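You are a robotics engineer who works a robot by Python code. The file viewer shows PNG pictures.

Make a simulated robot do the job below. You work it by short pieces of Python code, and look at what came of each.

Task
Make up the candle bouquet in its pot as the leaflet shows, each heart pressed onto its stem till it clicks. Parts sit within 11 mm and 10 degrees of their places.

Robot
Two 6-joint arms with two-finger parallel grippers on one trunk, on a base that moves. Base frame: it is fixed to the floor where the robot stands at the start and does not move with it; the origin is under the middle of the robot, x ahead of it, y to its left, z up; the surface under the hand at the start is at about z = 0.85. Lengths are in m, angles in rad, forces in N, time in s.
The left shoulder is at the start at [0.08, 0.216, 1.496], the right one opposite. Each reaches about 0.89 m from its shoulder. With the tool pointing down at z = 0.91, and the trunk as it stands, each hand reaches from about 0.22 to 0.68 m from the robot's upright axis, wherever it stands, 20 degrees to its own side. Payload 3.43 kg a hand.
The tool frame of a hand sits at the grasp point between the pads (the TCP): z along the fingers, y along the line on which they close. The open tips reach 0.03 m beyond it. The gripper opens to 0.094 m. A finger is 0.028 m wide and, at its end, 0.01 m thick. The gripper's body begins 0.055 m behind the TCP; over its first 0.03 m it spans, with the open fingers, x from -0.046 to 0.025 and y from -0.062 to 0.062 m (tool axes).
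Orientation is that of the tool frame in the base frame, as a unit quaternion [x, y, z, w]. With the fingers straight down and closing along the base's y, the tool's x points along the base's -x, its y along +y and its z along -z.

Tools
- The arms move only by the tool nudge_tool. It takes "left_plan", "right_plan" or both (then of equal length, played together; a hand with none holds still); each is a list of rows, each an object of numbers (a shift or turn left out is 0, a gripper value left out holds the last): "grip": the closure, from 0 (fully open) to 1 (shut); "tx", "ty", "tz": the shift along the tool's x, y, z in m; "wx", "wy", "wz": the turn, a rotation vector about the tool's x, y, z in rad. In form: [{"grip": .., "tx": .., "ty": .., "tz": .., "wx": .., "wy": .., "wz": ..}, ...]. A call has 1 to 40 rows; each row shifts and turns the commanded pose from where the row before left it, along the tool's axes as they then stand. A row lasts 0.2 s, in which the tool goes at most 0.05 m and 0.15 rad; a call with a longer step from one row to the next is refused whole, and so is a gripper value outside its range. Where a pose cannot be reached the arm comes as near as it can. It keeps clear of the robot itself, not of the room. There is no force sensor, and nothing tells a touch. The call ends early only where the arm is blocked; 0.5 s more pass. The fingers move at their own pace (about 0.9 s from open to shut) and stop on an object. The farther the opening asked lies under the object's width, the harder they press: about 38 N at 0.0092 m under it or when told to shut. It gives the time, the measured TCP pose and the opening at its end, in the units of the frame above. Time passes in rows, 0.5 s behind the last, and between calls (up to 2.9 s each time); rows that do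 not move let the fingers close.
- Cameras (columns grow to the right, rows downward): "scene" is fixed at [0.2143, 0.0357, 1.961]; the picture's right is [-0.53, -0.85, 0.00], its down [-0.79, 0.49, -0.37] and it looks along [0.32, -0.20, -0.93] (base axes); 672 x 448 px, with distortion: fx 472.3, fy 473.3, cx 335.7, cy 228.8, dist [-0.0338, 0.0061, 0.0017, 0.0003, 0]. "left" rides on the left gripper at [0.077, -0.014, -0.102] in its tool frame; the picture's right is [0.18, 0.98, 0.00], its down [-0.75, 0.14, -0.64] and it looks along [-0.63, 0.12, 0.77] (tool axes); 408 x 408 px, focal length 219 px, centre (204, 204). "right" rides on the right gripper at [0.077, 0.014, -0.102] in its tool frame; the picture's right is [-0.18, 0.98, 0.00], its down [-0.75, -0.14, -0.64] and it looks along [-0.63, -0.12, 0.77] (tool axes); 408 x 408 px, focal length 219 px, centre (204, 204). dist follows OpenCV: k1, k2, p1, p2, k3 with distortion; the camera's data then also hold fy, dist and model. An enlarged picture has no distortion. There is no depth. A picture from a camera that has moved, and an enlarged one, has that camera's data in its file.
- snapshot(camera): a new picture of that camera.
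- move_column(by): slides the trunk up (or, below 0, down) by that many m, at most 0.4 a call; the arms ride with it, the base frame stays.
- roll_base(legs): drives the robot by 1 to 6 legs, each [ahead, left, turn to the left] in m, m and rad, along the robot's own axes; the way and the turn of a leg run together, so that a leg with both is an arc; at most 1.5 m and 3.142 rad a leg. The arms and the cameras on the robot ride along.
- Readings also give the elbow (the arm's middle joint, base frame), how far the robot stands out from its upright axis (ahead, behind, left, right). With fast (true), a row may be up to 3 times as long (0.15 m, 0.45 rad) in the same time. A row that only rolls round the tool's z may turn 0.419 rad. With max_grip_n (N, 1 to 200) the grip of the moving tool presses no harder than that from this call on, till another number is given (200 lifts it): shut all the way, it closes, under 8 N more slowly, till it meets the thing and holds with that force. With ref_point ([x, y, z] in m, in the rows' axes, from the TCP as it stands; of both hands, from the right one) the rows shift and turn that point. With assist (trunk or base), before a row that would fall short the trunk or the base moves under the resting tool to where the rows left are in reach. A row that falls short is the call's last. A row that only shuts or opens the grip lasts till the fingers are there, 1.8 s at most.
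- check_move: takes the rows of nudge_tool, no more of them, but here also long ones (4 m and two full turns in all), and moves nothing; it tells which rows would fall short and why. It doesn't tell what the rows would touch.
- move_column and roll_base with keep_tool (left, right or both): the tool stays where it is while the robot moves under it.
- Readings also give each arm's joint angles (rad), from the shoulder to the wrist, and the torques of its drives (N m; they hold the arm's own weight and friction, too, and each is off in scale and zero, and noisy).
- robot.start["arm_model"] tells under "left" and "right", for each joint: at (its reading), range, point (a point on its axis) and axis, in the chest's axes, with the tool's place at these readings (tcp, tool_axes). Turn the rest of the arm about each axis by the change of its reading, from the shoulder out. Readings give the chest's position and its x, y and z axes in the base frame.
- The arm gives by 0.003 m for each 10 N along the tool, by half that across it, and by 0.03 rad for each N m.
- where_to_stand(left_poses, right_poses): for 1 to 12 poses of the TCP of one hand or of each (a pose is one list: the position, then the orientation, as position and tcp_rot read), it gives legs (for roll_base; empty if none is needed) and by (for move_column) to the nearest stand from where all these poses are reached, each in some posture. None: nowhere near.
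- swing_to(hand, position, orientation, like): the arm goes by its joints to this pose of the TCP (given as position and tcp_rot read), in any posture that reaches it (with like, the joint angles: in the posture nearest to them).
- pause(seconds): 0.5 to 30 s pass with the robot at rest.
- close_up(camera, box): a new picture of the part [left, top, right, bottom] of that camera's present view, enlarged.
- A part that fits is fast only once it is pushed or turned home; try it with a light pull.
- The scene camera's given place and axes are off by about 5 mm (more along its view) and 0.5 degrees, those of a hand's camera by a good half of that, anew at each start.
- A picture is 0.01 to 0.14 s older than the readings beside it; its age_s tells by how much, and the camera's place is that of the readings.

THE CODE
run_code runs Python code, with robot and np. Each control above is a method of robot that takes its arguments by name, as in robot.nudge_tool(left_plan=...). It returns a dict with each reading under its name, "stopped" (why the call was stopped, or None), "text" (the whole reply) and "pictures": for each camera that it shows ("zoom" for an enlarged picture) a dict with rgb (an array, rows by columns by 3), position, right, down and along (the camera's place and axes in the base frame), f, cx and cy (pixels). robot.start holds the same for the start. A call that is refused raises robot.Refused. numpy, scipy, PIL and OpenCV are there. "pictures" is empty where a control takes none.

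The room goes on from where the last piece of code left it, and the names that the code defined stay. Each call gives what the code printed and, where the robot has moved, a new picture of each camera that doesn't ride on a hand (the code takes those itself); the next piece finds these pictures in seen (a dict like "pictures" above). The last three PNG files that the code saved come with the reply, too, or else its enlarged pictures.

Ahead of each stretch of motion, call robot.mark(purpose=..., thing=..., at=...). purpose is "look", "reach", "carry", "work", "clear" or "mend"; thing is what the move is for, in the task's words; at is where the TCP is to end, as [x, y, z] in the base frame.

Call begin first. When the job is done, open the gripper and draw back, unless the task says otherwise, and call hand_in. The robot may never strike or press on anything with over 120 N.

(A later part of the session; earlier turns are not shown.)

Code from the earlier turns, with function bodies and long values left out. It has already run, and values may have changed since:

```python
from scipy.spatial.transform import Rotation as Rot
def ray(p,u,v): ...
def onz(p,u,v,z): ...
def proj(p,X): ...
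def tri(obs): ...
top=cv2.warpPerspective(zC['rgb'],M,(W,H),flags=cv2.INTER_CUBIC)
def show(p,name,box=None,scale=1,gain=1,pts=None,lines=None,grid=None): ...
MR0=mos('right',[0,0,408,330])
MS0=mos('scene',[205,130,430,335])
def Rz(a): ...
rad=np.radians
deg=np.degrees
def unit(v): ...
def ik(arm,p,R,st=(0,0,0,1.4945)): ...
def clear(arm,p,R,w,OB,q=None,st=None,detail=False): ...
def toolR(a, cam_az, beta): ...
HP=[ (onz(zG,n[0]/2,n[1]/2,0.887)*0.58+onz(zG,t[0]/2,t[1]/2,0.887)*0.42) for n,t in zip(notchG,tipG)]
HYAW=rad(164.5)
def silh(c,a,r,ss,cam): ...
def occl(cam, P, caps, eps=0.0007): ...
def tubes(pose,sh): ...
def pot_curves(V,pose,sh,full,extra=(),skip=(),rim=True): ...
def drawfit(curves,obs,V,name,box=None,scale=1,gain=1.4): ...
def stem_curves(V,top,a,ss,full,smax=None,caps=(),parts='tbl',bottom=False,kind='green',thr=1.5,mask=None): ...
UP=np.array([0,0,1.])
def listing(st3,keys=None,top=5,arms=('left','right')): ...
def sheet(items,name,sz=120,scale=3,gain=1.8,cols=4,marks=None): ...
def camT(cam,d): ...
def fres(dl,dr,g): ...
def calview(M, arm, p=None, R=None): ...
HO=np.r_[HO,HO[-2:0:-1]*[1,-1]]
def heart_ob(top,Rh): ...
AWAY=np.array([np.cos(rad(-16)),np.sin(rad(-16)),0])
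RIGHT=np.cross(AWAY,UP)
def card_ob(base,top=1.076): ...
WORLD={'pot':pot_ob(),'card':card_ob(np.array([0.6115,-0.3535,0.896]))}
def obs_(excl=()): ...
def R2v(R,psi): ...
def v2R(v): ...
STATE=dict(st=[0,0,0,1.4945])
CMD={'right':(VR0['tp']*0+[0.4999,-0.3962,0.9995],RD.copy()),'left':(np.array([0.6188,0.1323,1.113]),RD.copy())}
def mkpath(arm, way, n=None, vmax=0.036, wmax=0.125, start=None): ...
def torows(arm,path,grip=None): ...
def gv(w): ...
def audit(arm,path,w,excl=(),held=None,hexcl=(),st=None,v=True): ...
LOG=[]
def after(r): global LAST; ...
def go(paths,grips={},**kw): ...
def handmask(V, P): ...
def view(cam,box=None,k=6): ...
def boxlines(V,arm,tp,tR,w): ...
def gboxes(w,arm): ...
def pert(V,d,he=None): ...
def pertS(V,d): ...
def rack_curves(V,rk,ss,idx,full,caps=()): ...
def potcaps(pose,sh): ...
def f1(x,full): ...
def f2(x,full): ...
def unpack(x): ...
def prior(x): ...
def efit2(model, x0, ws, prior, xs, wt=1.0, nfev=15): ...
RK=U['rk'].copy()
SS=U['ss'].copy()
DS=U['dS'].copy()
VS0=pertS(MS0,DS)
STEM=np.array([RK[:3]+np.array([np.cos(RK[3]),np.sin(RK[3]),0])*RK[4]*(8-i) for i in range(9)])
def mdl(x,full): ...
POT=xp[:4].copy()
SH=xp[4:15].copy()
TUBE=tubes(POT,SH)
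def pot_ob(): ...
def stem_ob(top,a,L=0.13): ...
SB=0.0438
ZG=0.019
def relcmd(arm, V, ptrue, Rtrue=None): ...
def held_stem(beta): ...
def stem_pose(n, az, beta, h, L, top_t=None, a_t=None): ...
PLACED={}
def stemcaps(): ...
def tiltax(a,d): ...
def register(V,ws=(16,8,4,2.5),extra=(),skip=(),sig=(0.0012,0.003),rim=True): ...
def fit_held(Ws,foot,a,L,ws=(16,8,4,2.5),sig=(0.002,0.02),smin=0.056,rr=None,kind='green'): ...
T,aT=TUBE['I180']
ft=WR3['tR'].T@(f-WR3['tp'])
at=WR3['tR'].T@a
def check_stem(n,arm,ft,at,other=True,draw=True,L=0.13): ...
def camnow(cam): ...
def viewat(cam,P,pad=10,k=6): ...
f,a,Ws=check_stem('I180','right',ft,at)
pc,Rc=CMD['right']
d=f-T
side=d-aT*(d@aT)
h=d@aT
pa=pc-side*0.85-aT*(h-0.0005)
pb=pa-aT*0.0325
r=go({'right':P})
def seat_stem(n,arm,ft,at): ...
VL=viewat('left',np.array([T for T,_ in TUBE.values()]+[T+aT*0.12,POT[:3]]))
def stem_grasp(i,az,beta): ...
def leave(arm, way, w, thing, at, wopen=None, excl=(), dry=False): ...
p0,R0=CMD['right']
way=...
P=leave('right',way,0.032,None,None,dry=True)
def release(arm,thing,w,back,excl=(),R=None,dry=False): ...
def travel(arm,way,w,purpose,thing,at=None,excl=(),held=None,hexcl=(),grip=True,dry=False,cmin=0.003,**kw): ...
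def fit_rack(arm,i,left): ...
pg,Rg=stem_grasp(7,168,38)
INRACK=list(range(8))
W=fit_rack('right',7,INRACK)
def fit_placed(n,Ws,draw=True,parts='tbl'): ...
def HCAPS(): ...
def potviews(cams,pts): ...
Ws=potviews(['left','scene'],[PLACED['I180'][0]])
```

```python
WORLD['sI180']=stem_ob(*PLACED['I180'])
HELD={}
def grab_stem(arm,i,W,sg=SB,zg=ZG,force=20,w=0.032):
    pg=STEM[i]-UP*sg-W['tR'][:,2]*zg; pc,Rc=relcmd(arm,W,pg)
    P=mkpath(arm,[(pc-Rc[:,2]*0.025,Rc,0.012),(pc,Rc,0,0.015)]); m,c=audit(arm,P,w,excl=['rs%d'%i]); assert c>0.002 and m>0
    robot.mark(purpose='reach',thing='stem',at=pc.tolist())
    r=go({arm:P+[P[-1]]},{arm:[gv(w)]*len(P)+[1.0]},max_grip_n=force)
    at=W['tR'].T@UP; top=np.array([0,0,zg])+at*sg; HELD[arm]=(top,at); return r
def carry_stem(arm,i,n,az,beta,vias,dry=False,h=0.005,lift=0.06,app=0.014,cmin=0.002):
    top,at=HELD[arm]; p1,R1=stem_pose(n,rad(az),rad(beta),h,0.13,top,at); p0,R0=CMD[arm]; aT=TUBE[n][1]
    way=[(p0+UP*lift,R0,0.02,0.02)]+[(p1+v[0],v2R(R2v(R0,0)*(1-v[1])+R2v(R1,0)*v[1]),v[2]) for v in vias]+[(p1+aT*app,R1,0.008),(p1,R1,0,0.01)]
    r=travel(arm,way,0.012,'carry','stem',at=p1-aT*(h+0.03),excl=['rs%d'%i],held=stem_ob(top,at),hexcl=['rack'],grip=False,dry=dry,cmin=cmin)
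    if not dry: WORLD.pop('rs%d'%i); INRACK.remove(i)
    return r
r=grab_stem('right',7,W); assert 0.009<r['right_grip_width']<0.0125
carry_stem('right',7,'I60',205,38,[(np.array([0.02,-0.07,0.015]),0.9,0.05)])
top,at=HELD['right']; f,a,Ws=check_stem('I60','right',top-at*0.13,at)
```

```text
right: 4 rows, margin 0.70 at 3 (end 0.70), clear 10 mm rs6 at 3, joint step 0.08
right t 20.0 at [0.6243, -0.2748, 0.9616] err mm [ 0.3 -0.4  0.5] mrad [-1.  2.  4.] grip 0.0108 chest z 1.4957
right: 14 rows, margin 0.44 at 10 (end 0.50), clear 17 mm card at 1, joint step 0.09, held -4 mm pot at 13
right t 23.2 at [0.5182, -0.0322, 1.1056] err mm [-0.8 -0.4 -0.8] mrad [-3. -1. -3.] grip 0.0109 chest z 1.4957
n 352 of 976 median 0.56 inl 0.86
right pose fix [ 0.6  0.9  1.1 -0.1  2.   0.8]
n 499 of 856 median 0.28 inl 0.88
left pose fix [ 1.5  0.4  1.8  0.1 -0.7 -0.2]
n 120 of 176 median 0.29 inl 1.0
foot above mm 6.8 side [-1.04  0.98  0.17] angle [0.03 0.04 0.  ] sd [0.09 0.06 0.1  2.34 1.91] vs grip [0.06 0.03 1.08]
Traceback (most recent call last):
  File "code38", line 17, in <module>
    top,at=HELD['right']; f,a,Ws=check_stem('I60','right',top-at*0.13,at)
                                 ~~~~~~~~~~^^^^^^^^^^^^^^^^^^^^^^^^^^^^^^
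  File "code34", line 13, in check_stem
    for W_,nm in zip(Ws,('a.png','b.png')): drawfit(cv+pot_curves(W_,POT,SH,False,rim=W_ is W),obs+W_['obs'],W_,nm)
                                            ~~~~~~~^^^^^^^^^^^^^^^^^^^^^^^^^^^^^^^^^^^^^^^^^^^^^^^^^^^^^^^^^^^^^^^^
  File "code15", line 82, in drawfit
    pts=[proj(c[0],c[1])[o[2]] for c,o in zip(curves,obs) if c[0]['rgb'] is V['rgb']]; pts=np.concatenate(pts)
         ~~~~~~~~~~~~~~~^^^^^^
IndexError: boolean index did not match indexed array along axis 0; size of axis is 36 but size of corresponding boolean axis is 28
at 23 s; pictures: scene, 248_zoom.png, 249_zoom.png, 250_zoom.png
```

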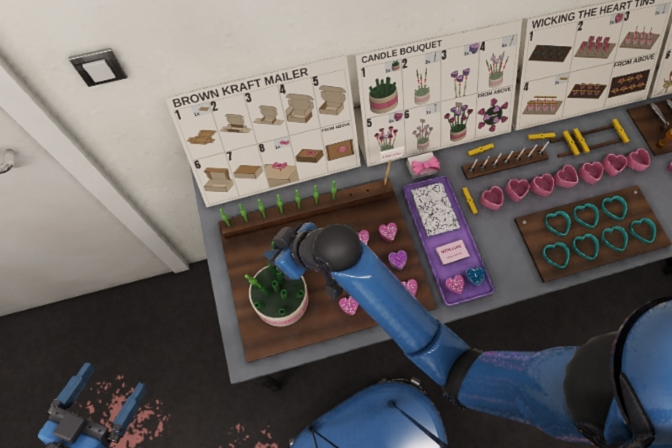

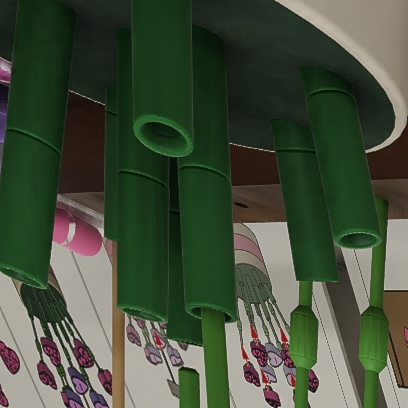

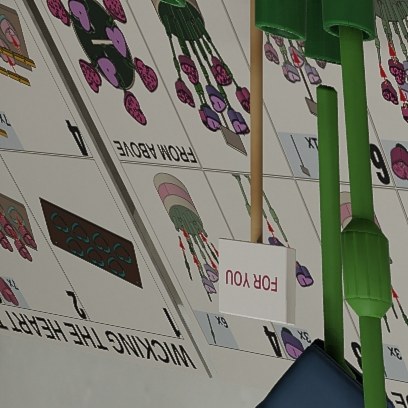

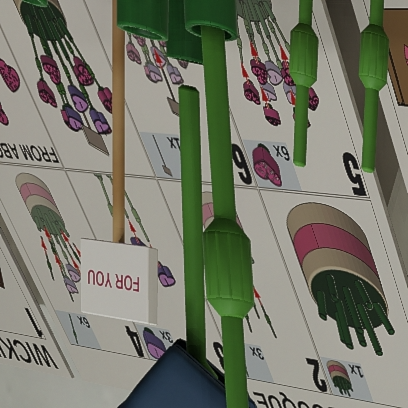

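```python
def register(V,ws=(16,8,4,2.5),extra=(),skip=(),sig=(0.0012,0.003),rim=True):
    ps=np.r_[[sig[0]]*3,[sig[1]]*3]; caps=stemcaps()+list(extra)
    f=(lambda x:pert(V,x)) if 'arm' in V else (lambda x:pertS(V,DS+x))
    m=lambda x,full:pot_curves(f(x),POT,SH,full,extra=caps,rim=rim,skip=skip)
    x,sd,obs=efit2(m,np.zeros(6),ws,lambda x:x/ps,1e-3,wt=0.7,nfev=8)
    W=f(x); W['obs']=obs; W['cv']=m(x,False); W['d']=x; print(V['cam'],'pose fix',(x*1000).round(1)); return W
def check_stem(n,arm,ft,at,other=True,draw=True,L=0.13):
    V=view(arm,[100,0,300,165]); foot=V['tp']+V['tR']@ft; ax=V['tR']@at; ex=[(foot-ax*0.002,foot+ax*0.1,0.0045)]+HCAPS()
    W=register(V,extra=ex); Ws=[W]; foot=W['tp']+W['tR']@ft; ax=W['tR']@at
    if other:
        o='left' if arm=='right' else 'right'; Vo=viewat(o,np.array([T for T,_ in TUBE.values()]+[foot+ax*0.07,POT[:3]]),8); Ws.append(register(Vo,extra=ex,rim=False))
    f,a,sd,cv,obs=fit_held(Ws,foot,ax,L,ws=(10,5,2.5),sig=(0.0007,0.008))
    T,aT=TUBE[n]; d=f-T; print('foot above mm',round(1000*d@aT,1),'side',((d-aT*(d@aT))*1000).round(2),'angle',deg(np.cross(a,aT)).round(2),'sd',(sd*1000).round(2),'vs grip',((f-foot)*1000).round(2))
    if draw:
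        for W_,nm in zip(Ws,('a.png','b.png')): drawfit(cv+W_['cv'],obs+W_['obs'],W_,nm)
    return f,a,Ws
def insert_stem(arm,n,f,depth=0.0312,k=0.85):
    T,aT=TUBE[n]; pc,Rc=CMD[arm]; d=f-T; side=d-aT*(d@aT); h=d@aT; assert np.linalg.norm(side)<0.004 and h>0.001
    pa=pc-side*k-aT*(h-0.001); pb=pa-aT*(depth+0.001)
    P=mkpath(arm,[(pa,Rc,0.001,0.004),(pb,Rc,0,0.009)]); t0=np.array(LAST[arm+'_joint torques'])
    r=go({arm:P}); print('torque change',(np.array(r[arm+'_joint torques'])-t0).round(2)); return r
f,a,Ws=check_stem('I60','right',top-at*0.13,at)
insert_stem('right','I60',f)
W=seat_stem('I60','right',Ws[0]['tR'].T@(f-Ws[0]['tp']),at); show(W,'c.png',gain=1.3,scale=0.8)
```

```text
n 386 of 1040 median 0.58 inl 0.88
right pose fix [ 0.7  0.9  1.1 -0.1  2.3  0.7]
n 533 of 920 median 0.29 inl 0.88
left pose fix [ 1.6  0.5  1.9  0.2 -0.7 -0.3]
n 120 of 176 median 0.29 inl 1.0
foot above mm 6.8 side [-1.05  0.98  0.17] angle [0.03 0.04 0.  ] sd [0.08 0.06 0.1  2.27 1.85] vs grip [0.02 0.01 1.11]
right t 24.6 at [0.5164, -0.0286, 1.0715] err mm [-0.3  0.7  2.9] mrad [-2. -0. -5.] grip 0.0109 chest z 1.4958
torque change [ 0.53 -2.42  0.32 -1.42  0.1  -0.46 -0.1 ]
n 438 of 1040 median 0.56 inl 0.86
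right pose fix [-1.1 -0.3  0.9 -0.5  2.3  1.9]
depth by hand pose 29.2 side [-0.2  0.4  0.1]
at 25 s; pictures: scene, a.png, b.png, c.png
```

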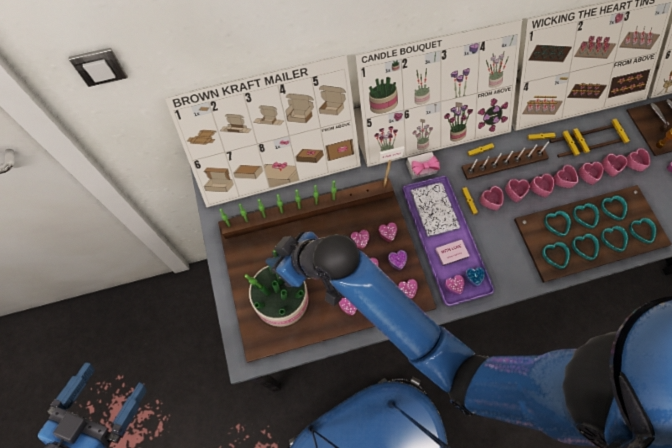

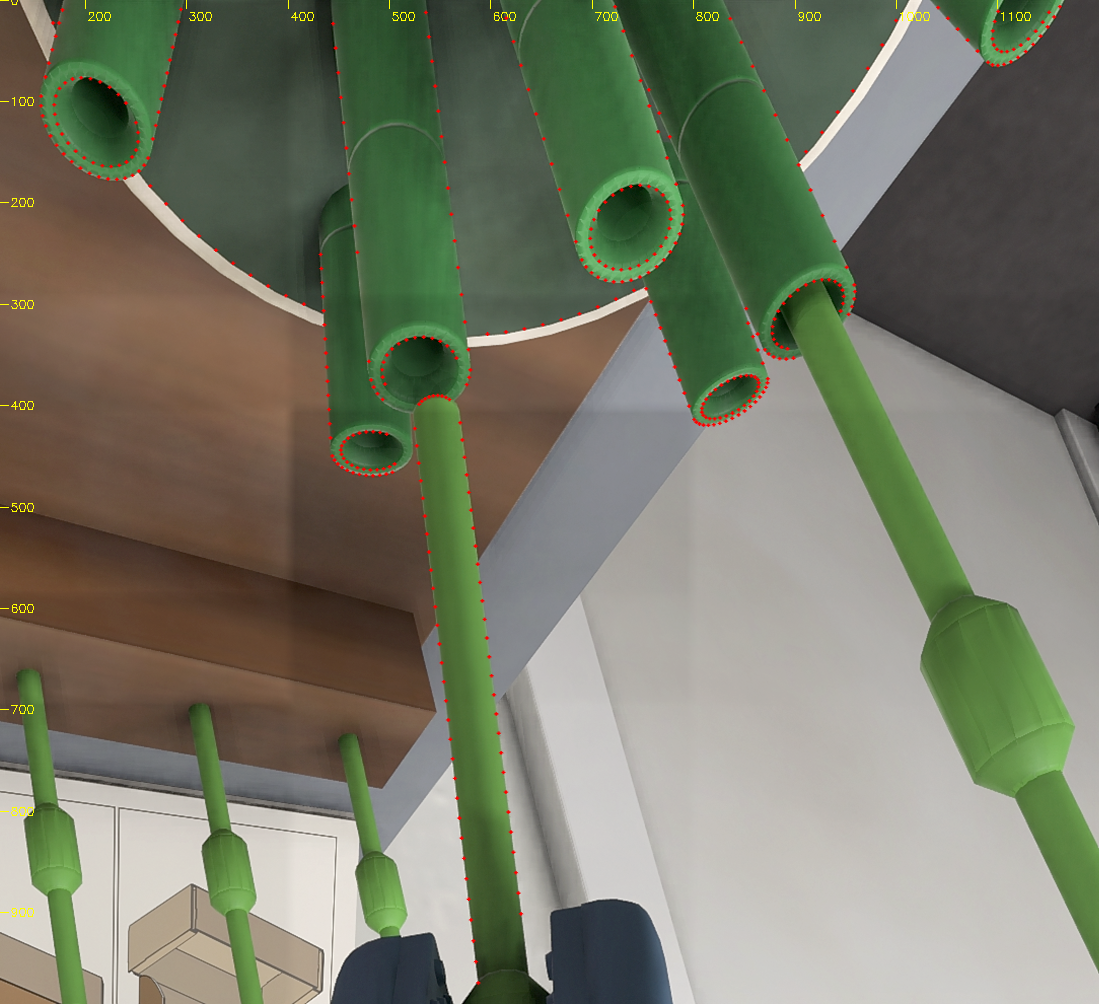

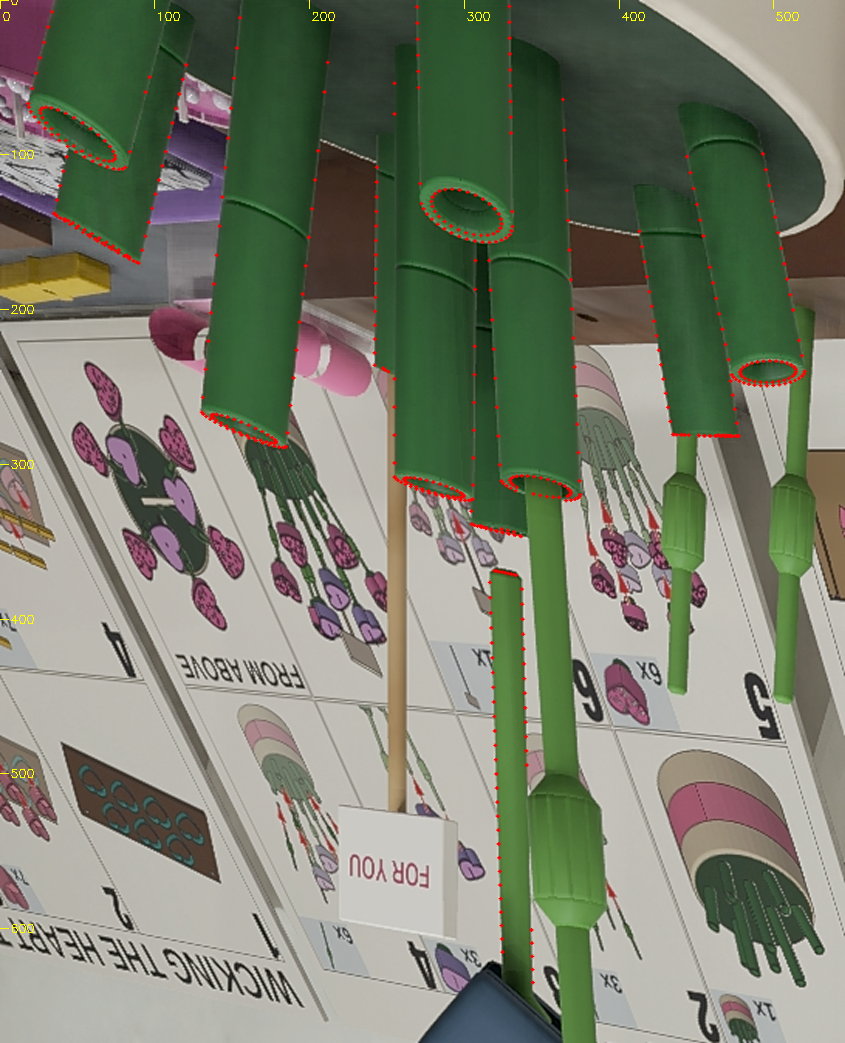

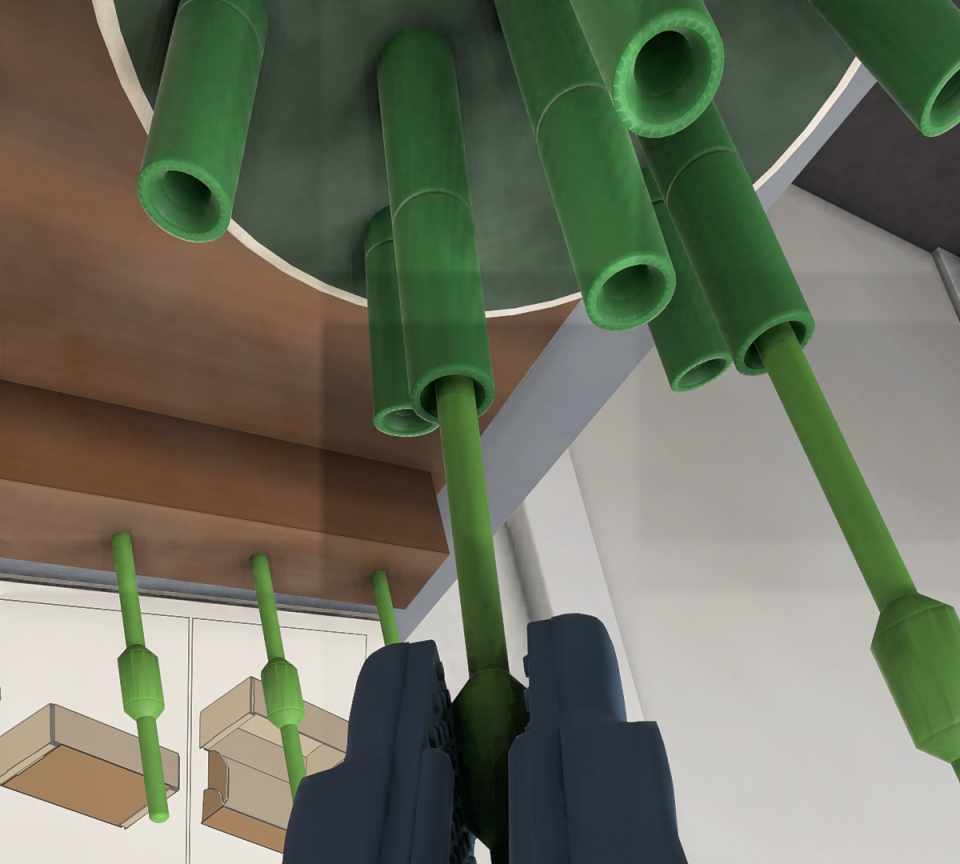

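```python
def placed(n):
    T,aT=TUBE[n]; out=unit(aT*[1,1,0]); a=unit(aT+unit(out-aT*(out@aT))*0.036); PLACED[n]=(T-aT*0.0298+a*0.13,a); WORLD['s'+n]=stem_ob(T+aT*0.1,aT)
placed('I60'); p0,R0=CMD['right']
release('right','stem',0.032,-R0[:,2]*0.05+UP*0.004); WORLD['sI60']=stem_ob(*PLACED['I60'])
pg,Rg=stem_grasp(6,178,35)
travel('right',[(np.array([0.52,-0.14,1.09]),R0,0.1),(pg-Rg[:,2]*0.075,Rg,0.025),(pg-Rg[:,2]*0.045,Rg)],0.032,'reach','stem',at=pg)
W=fit_rack('right',6,INRACK)
r=grab_stem('right',6,W); assert 0.009<r['right_grip_width']<0.0125
carry_stem('right',6,'I300',205,35,[(np.array([0.02,-0.11,0.012]),0.8,0.06)],dry=True);
```

```text
right: 4 rows, margin 0.43 at 3 (end 0.43), clear 9 mm sI60 at 0, joint step 0.07
right t 26.4 at [0.4901, -0.0456, 1.1129] err mm [-2.1  0.2 -0. ] mrad [-3. -1. -3.] grip 0.0321 chest z 1.4957
right: 10 rows, margin 0.43 at 0 (end 0.86), clear 15 mm rs6 at 9, joint step 0.10
right t 28.9 at [0.6101, -0.2316, 1.0] err mm [-0.9  0.1  0.6] mrad [-1. -3. -3.] grip 0.0321 chest z 1.4957
n 365 of 756 median 0.24 inl 0.99
pose fix [-0.6 -0.3  0.3  0.7  1.3  0.3]
right: 4 rows, margin 0.75 at 3 (end 0.75), clear 11 mm rs5 at 3, joint step 0.08
right t 31.5 at [0.6366, -0.2323, 0.9617] err mm [-1.   1.5  0.6] mrad [-5. -3. -2.] grip 0.0111 chest z 1.4957
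right: 15 rows, margin 0.28 at 10 (end 0.35), clear 20 mm rs5 at 1, joint step 0.13, held -4 mm pot at 14
at 32 s; pictures: scene, a.png
```

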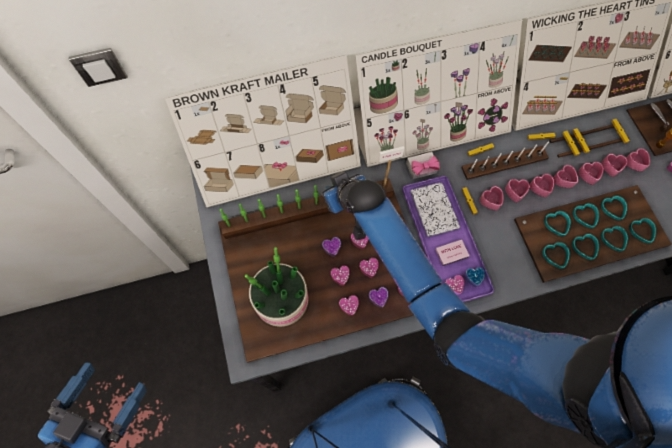

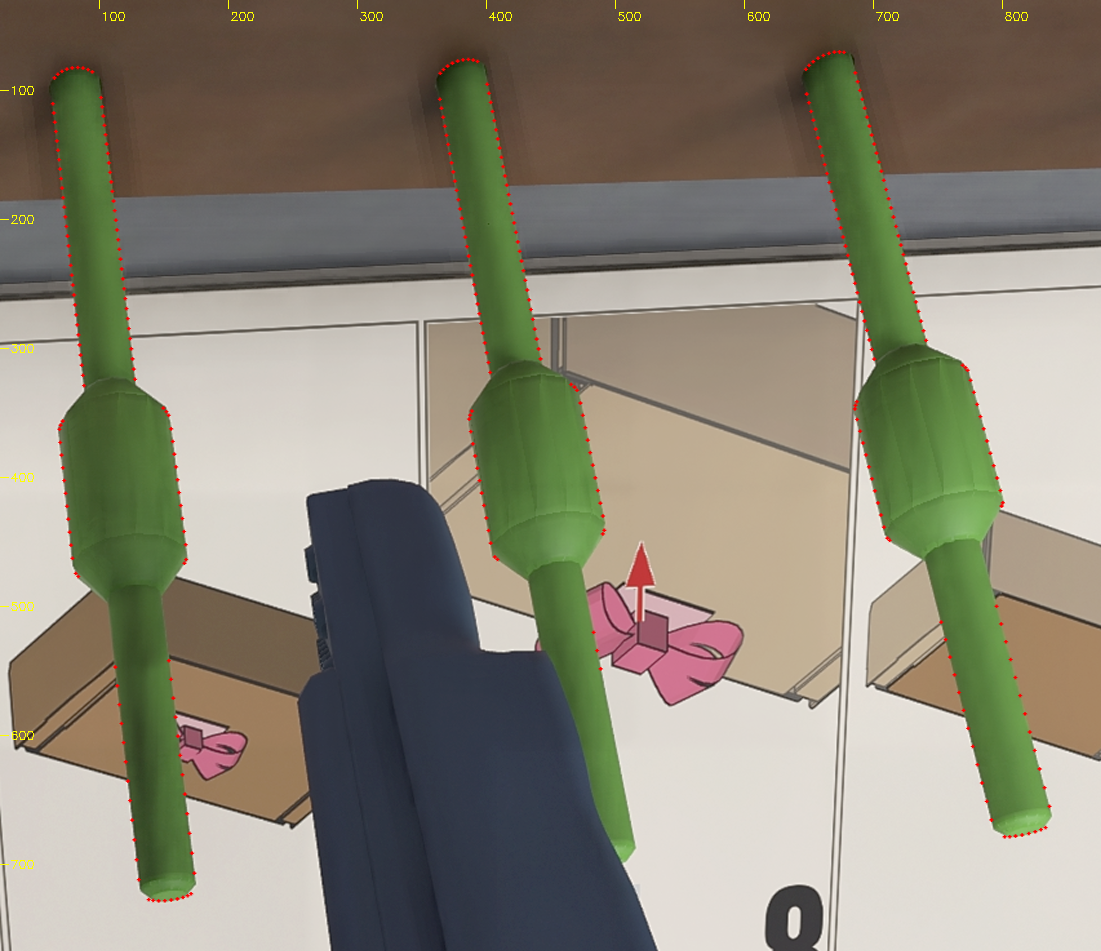

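```python
def audit(arm,path,w,excl=(),held=None,hexcl=(),st=None,v=True):
    st=st or STATE['st']; ms=[];cs=[];hs=[];qs=[]; keys=[k for k in WORLD if k not in excl]
    if len(path)>5:   # also look between the rows
        pp=[]; ww=[]
        for i,(p,R) in enumerate(path):
            wi=w[i] if isinstance(w,(list,np.ndarray)) else w
            if i: pp.append(((p+path[i-1][0])/2,Rot.from_matrix([R,path[i-1][1]]).mean().as_matrix())); ww.append(wi)
            pp.append((p,R)); ww.append(wi)
        k_=2
    else: pp=path; ww=w if isinstance(w,(list,np.ndarray)) else [w]*len(path); k_=1
    for (p,R),wi in zip(pp,ww):
        q,m=ik(arm,p,R,st); ms.append(m); qs.append(q if q is not None else np.full(7,np.nan))
        cs.append(min((clear(arm,p,R,wi,WORLD[k],q,st),k) for k in keys))
        if held is not None:
            H=held[:,:3]@R.T+p
            hs.append(min(((np.linalg.norm(H[:,None]-WORLD[k][None,:,:3],axis=2)-held[:,3:4]-WORLD[k][None,:,3]).min(),k) for k in keys if k not in hexcl))
    i=int(np.argmin(ms)); j=min(range(len(cs)),key=lambda j:cs[j][0])
    s='%s: %d rows, margin %.2f at %g (end %.2f), clear %.0f mm %s at %g, joint step %.2f'%(arm,len(path),ms[i],i/k_,ms[-1],cs[j][0]*1000,cs[j][1],j/k_,k_*np.nanmax(np.abs(np.diff(qs,axis=0))) if len(qs)>1 else 0)
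    if hs: s+='\n held: '+' '.join('%d%s'%(h[0]*1000,h[1] if h[0]<0.012 else '') for h in hs)
    if v: print(s)
    return min(ms),min(c[0] for c in cs)
carry_stem('right',6,'I300',205,35,[(np.array([0.02,-0.11,0.012]),0.8,0.06)])
top,at=HELD['right']; f,a,Ws=check_stem('I300','right',top-at*0.13,at)
```

```text
right: 15 rows, margin 0.28 at 10 (end 0.35), clear 20 mm rs5 at 1, joint step 0.13
 held: 33 33 34 36 36 34 33 35 42 51 63 71 72 76 84 85 77 67 60 53 49 44 34 22 13 7pot 3pot 0pot -3pot
right t 34.8 at [0.4523, -0.0113, 1.1058] err mm [0.9 0.9 0.5] mrad [-3. -1. -2.] grip 0.011 chest z 1.4957
n 486 of 1040 median 0.44 inl 0.86
right pose fix [-0.4  1.3  1.7  1.3 -1.8  0.5]
n 528 of 920 median 0.3 inl 0.9
left pose fix [ 1.5  0.4  1.9  0.1 -0.8 -0.2]
n 119 of 176 median 0.2 inl 0.99
foot above mm 7.5 side [-0.94  1.79 -0.06] angle [0.13 0.16 0.02] sd [0.09 0.06 0.13 1.88 1.72] vs grip [-0.45 -0.04  0.95]
at 35 s; pictures: scene, a.png, b.png
```

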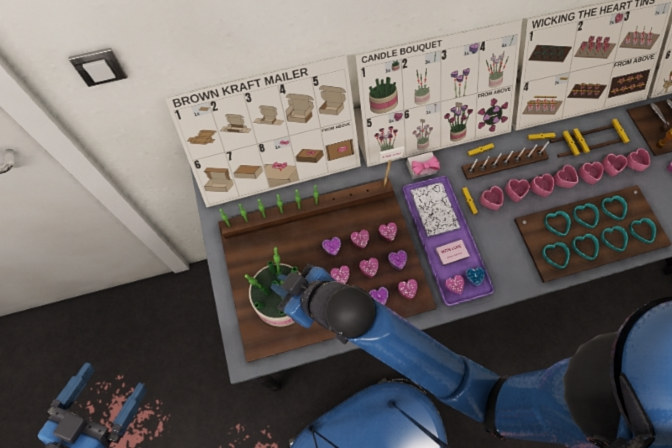

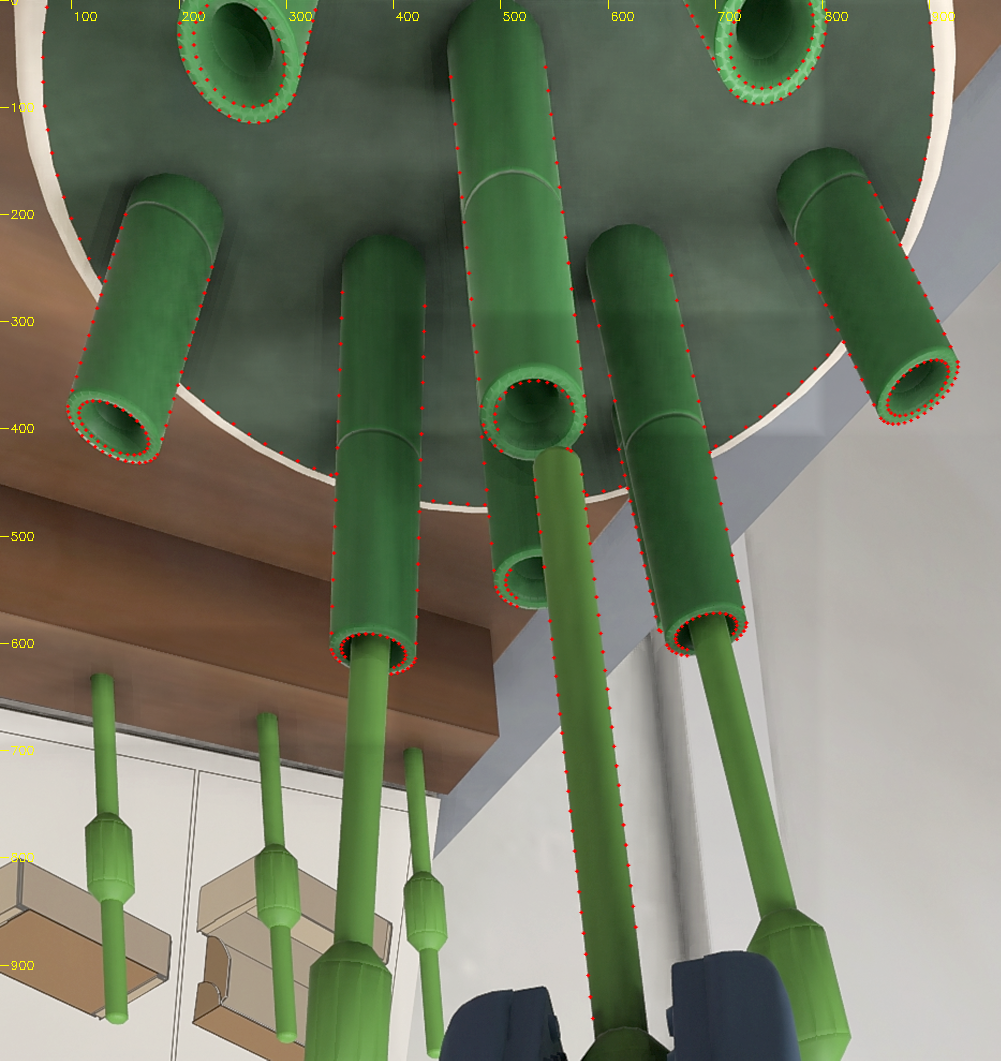

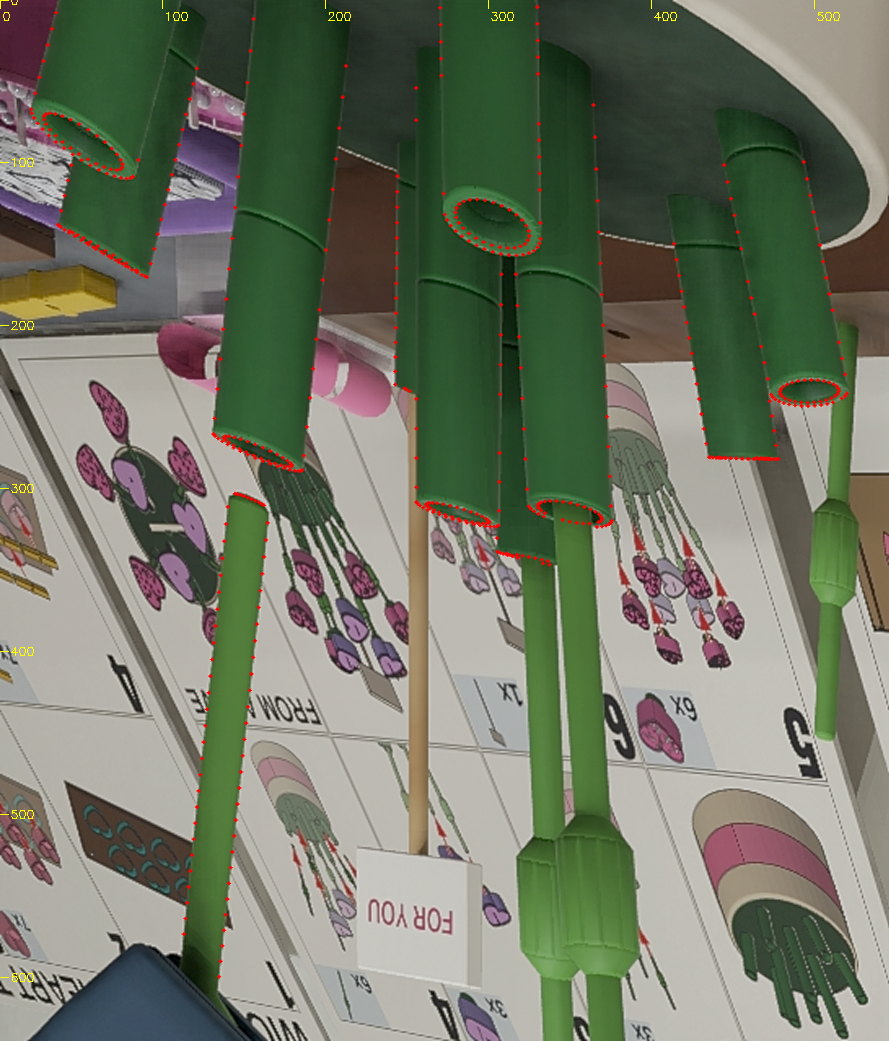

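```python
insert_stem('right','I300',f)
W=seat_stem('I300','right',Ws[0]['tR'].T@(f-Ws[0]['tp']),at); show(W,'c.png',gain=1.3,scale=0.8)
# heart places on the board, from the corrected scene picture
HOd=np.array([HO[i]*(1-t)+HO[(i+1)%len(HO)]*t for i in range(len(HO)) for t in (0.25,0.75)]); HOt=np.array([unit(HO[(i+1)%len(HO)]-HO[i]) for i in range(len(HO)) for t in (0,1)])
def heart_top_curves(V,top,Rh,full,k=1.0,kind='pink',thr=3,sil_only=True,mask=None):
    P=np.c_[HOd*k,np.zeros(len(HOd))]@Rh.T+top; Tn=np.c_[HOt,np.zeros(len(HOd))]@Rh.T; E=np.c_[HOt[:,1],-HOt[:,0],np.zeros(len(HOd))]@Rh.T
    v=None; cam=V['position']
    if full:
        v=~handmask(V,P)&(HOd[:,0]>-0.018)|~handmask(V,P)&(np.abs(HOd[:,1])>0.006)
        if mask is not None: v&=mask(P)
    facing=(E*(cam-P)).sum(1)>0
    return [(V,P,E,Tn,'lum',-1,thr,v)]
HB={}
for i,h in enumerate(HP):
    h0=onz(VS0,*proj(MS0,h),0.887)
    x,sd,obs=efit2(lambda x,full:heart_top_curves(VS0,np.r_[x[:2],0.887],Rz(x[2]),full,k=x[3]),np.r_[h0[:2],HYAW,1.0],(5,3,2),lambda x:np.zeros(1),1e-3)
    HB[i]=x; print(i,x[:2],deg(x[2]).round(1),x[3].round(3))
show(VS0,'a.png',box=[680,530,1300,1130],scale=1.8,lines=[proj(VS0,np.c_[np.r_[HO,HO[:1]]*x[3],np.zeros(len(HO)+1)]@Rz(x[2]).T+np.r_[x[:2],0.887]) for x in HB.values()])
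```

```text
right t 36.5 at [0.4551, -0.0121, 1.0681] err mm [-1.6  0.5  1.2] mrad [ 0. -7. -1.] grip 0.011 chest z 1.4947
torque change [-0.54 -1.76  0.49 -2.34  0.1  -0.73  0.11]
n 560 of 1040 median 0.49 inl 0.86
right pose fix [ 0.4  0.3  0.9  0.5 -0.5  1.4]
depth by hand pose 29.5 side [ 0.1 -0.3  0. ]
n 56 of 60 median 0.12 inl 1.0
0 [ 0.5435 -0.1658] 164.3 0.979
n 56 of 60 median 0.09 inl 1.0
1 [ 0.5239 -0.2355] 164.2 0.98
n 56 of 60 median 0.11 inl 1.0
2 [ 0.5043 -0.3052] 164.1 0.98
n 56 of 60 median 0.11 inl 1.0
3 [ 0.4712 -0.1454] 164.1 0.978
n 56 of 60 median 0.14 inl 1.0
4 [ 0.4515 -0.2152] 164.3 0.978
n 56 of 60 median 0.13 inl 1.0
5 [ 0.4318 -0.2848] 164.3 0.98
n 56 of 60 median 0.13 inl 1.0
6 [ 0.3987 -0.1251] 164.5 0.979
n 56 of 60 median 0.17 inl 1.0
7 [ 0.3791 -0.1948] 164.3 0.98
n 56 of 60 median 0.12 inl 1.0
8 [ 0.3594 -0.2645] 164.1 0.98
at 36 s; pictures: scene, c.png, a.png
```

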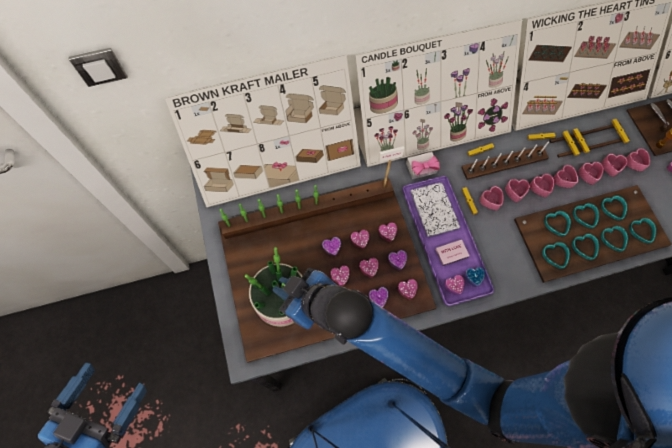

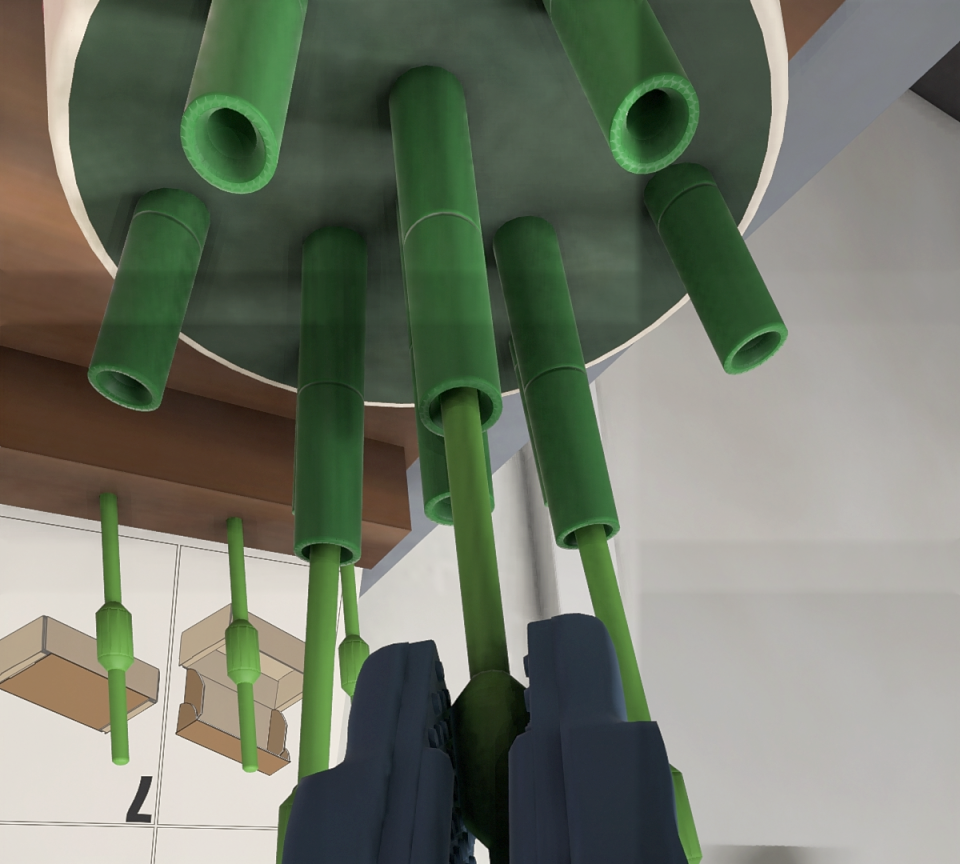

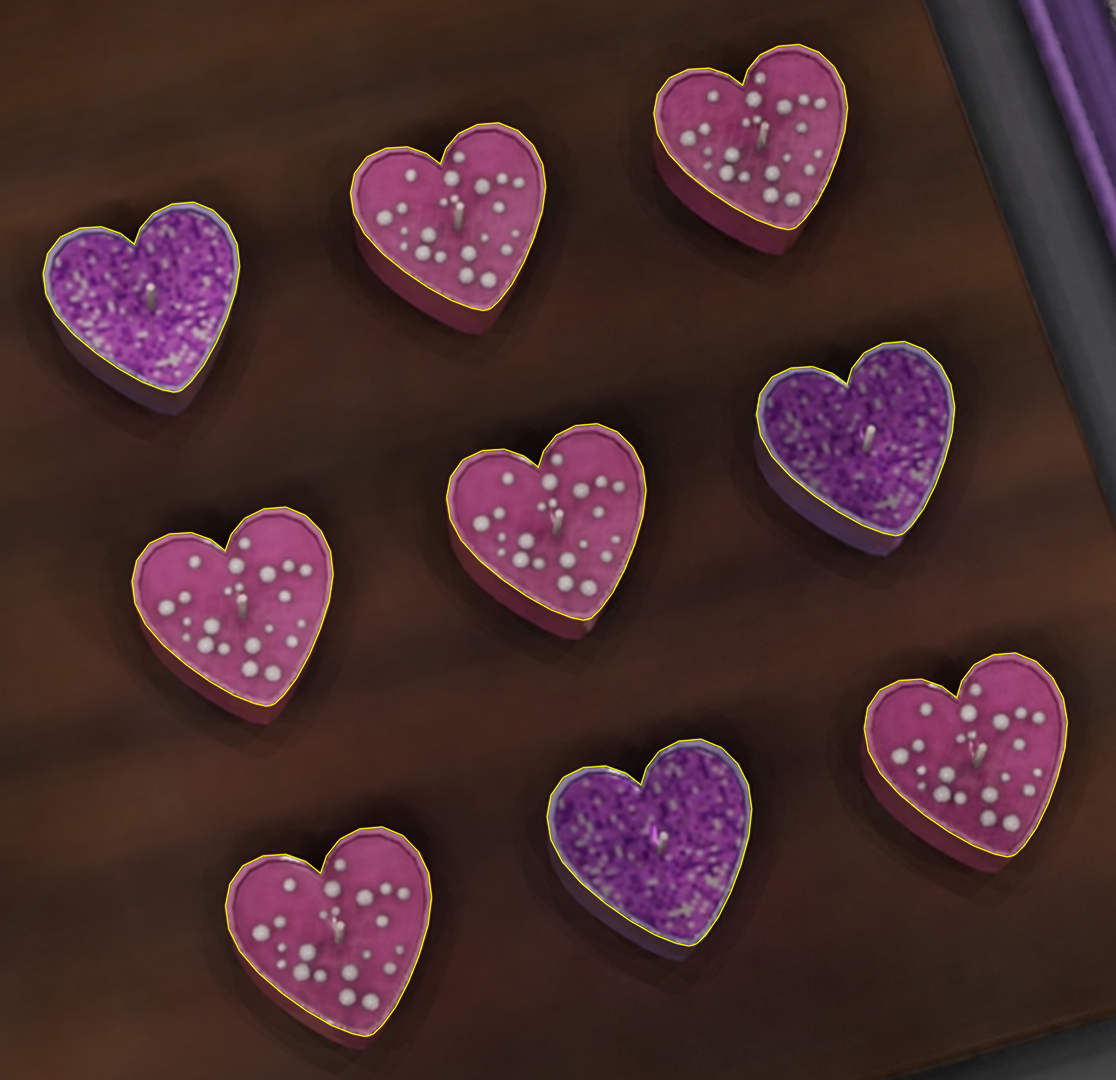

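```python
VR0b=calview(MR0,'right'); VR0b['hands']={}
def mdl(x,full):
    W=pert(VR0b,x[8:14]); out=[]
    for j,i in enumerate((1,2)):
        top=np.r_[x[2+3*j:4+3*j],x[0]]; Rh=Rz(x[4+3*j])
        out+=heart_top_curves(VS0,top,Rh,full,k=x[1])+heart_top_curves(W,top,Rh,full,k=x[1])
    return out
x0=np.r_[0.891,0.977,HB[1][:3]+[-0.001,0.001,0],HB[2][:3]+[-0.001,0.001,0],np.zeros(6)]
x,sd,obs=efit2(mdl,x0,(14,7,4,2.5),lambda x:x[8:14]/np.r_[[0.001]*3,[0.002]*3],1e-3,wt=0.7); print(x,sd)
W0=pert(VR0b,x[8:14]); drawfit(mdl(x,False),obs,W0,'a.png')
ZH=x[0]; HK=x[1]
top=np.r_[x[5:7],ZH]; Rh=Rz(x[7])
for nm,(u,v) in dict(wickbase=(434,394),wicktop=(484,452)).items():
    o=W0['position']; d=ray(W0,1600+u/2,470+v/2); o=Rh.T@(o-top); d=Rh.T@d; print(nm,(o-d*o[1]/d[1])*1000)
for hh in (0.018,0.020,0.022): pass
show(W0,'b.png',box=[1600,470,2448,880],scale=2,gain=1.4,lines=[proj(W0,np.c_[HO*HK,np.full(len(HO),-hh)]@Rh.T+top) for hh in (0.016,0.018,0.020)])
print('board z',tri([(W0,1392,1094),(VS0,1124,398)]))
```

```text
n 224 of 240 median 0.18 inl 0.98
[ 0.8919  0.9732  0.5225 -0.2342  2.8681  0.5029 -0.3037  2.8665 -0.001   0.0001 -0.0003 -0.0007  0.0005  0.0005] [0.0012 0.0024 0.0004 0.0003 0.005  0.0003 0.0004 0.0048 0.0004 0.0005 0.0009 0.0017 0.0018 0.0015]
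wickbase [-0.6514 -0.     -3.7884]
wicktop [-1.313   0.      7.6537]
board z (array([ 0.5888, -0.3759,  0.8619]), [np.float64(9.551325947592097e-06), np.float64(9.551325947539367e-06)])
at 36 s; pictures: a.png, b.png
```

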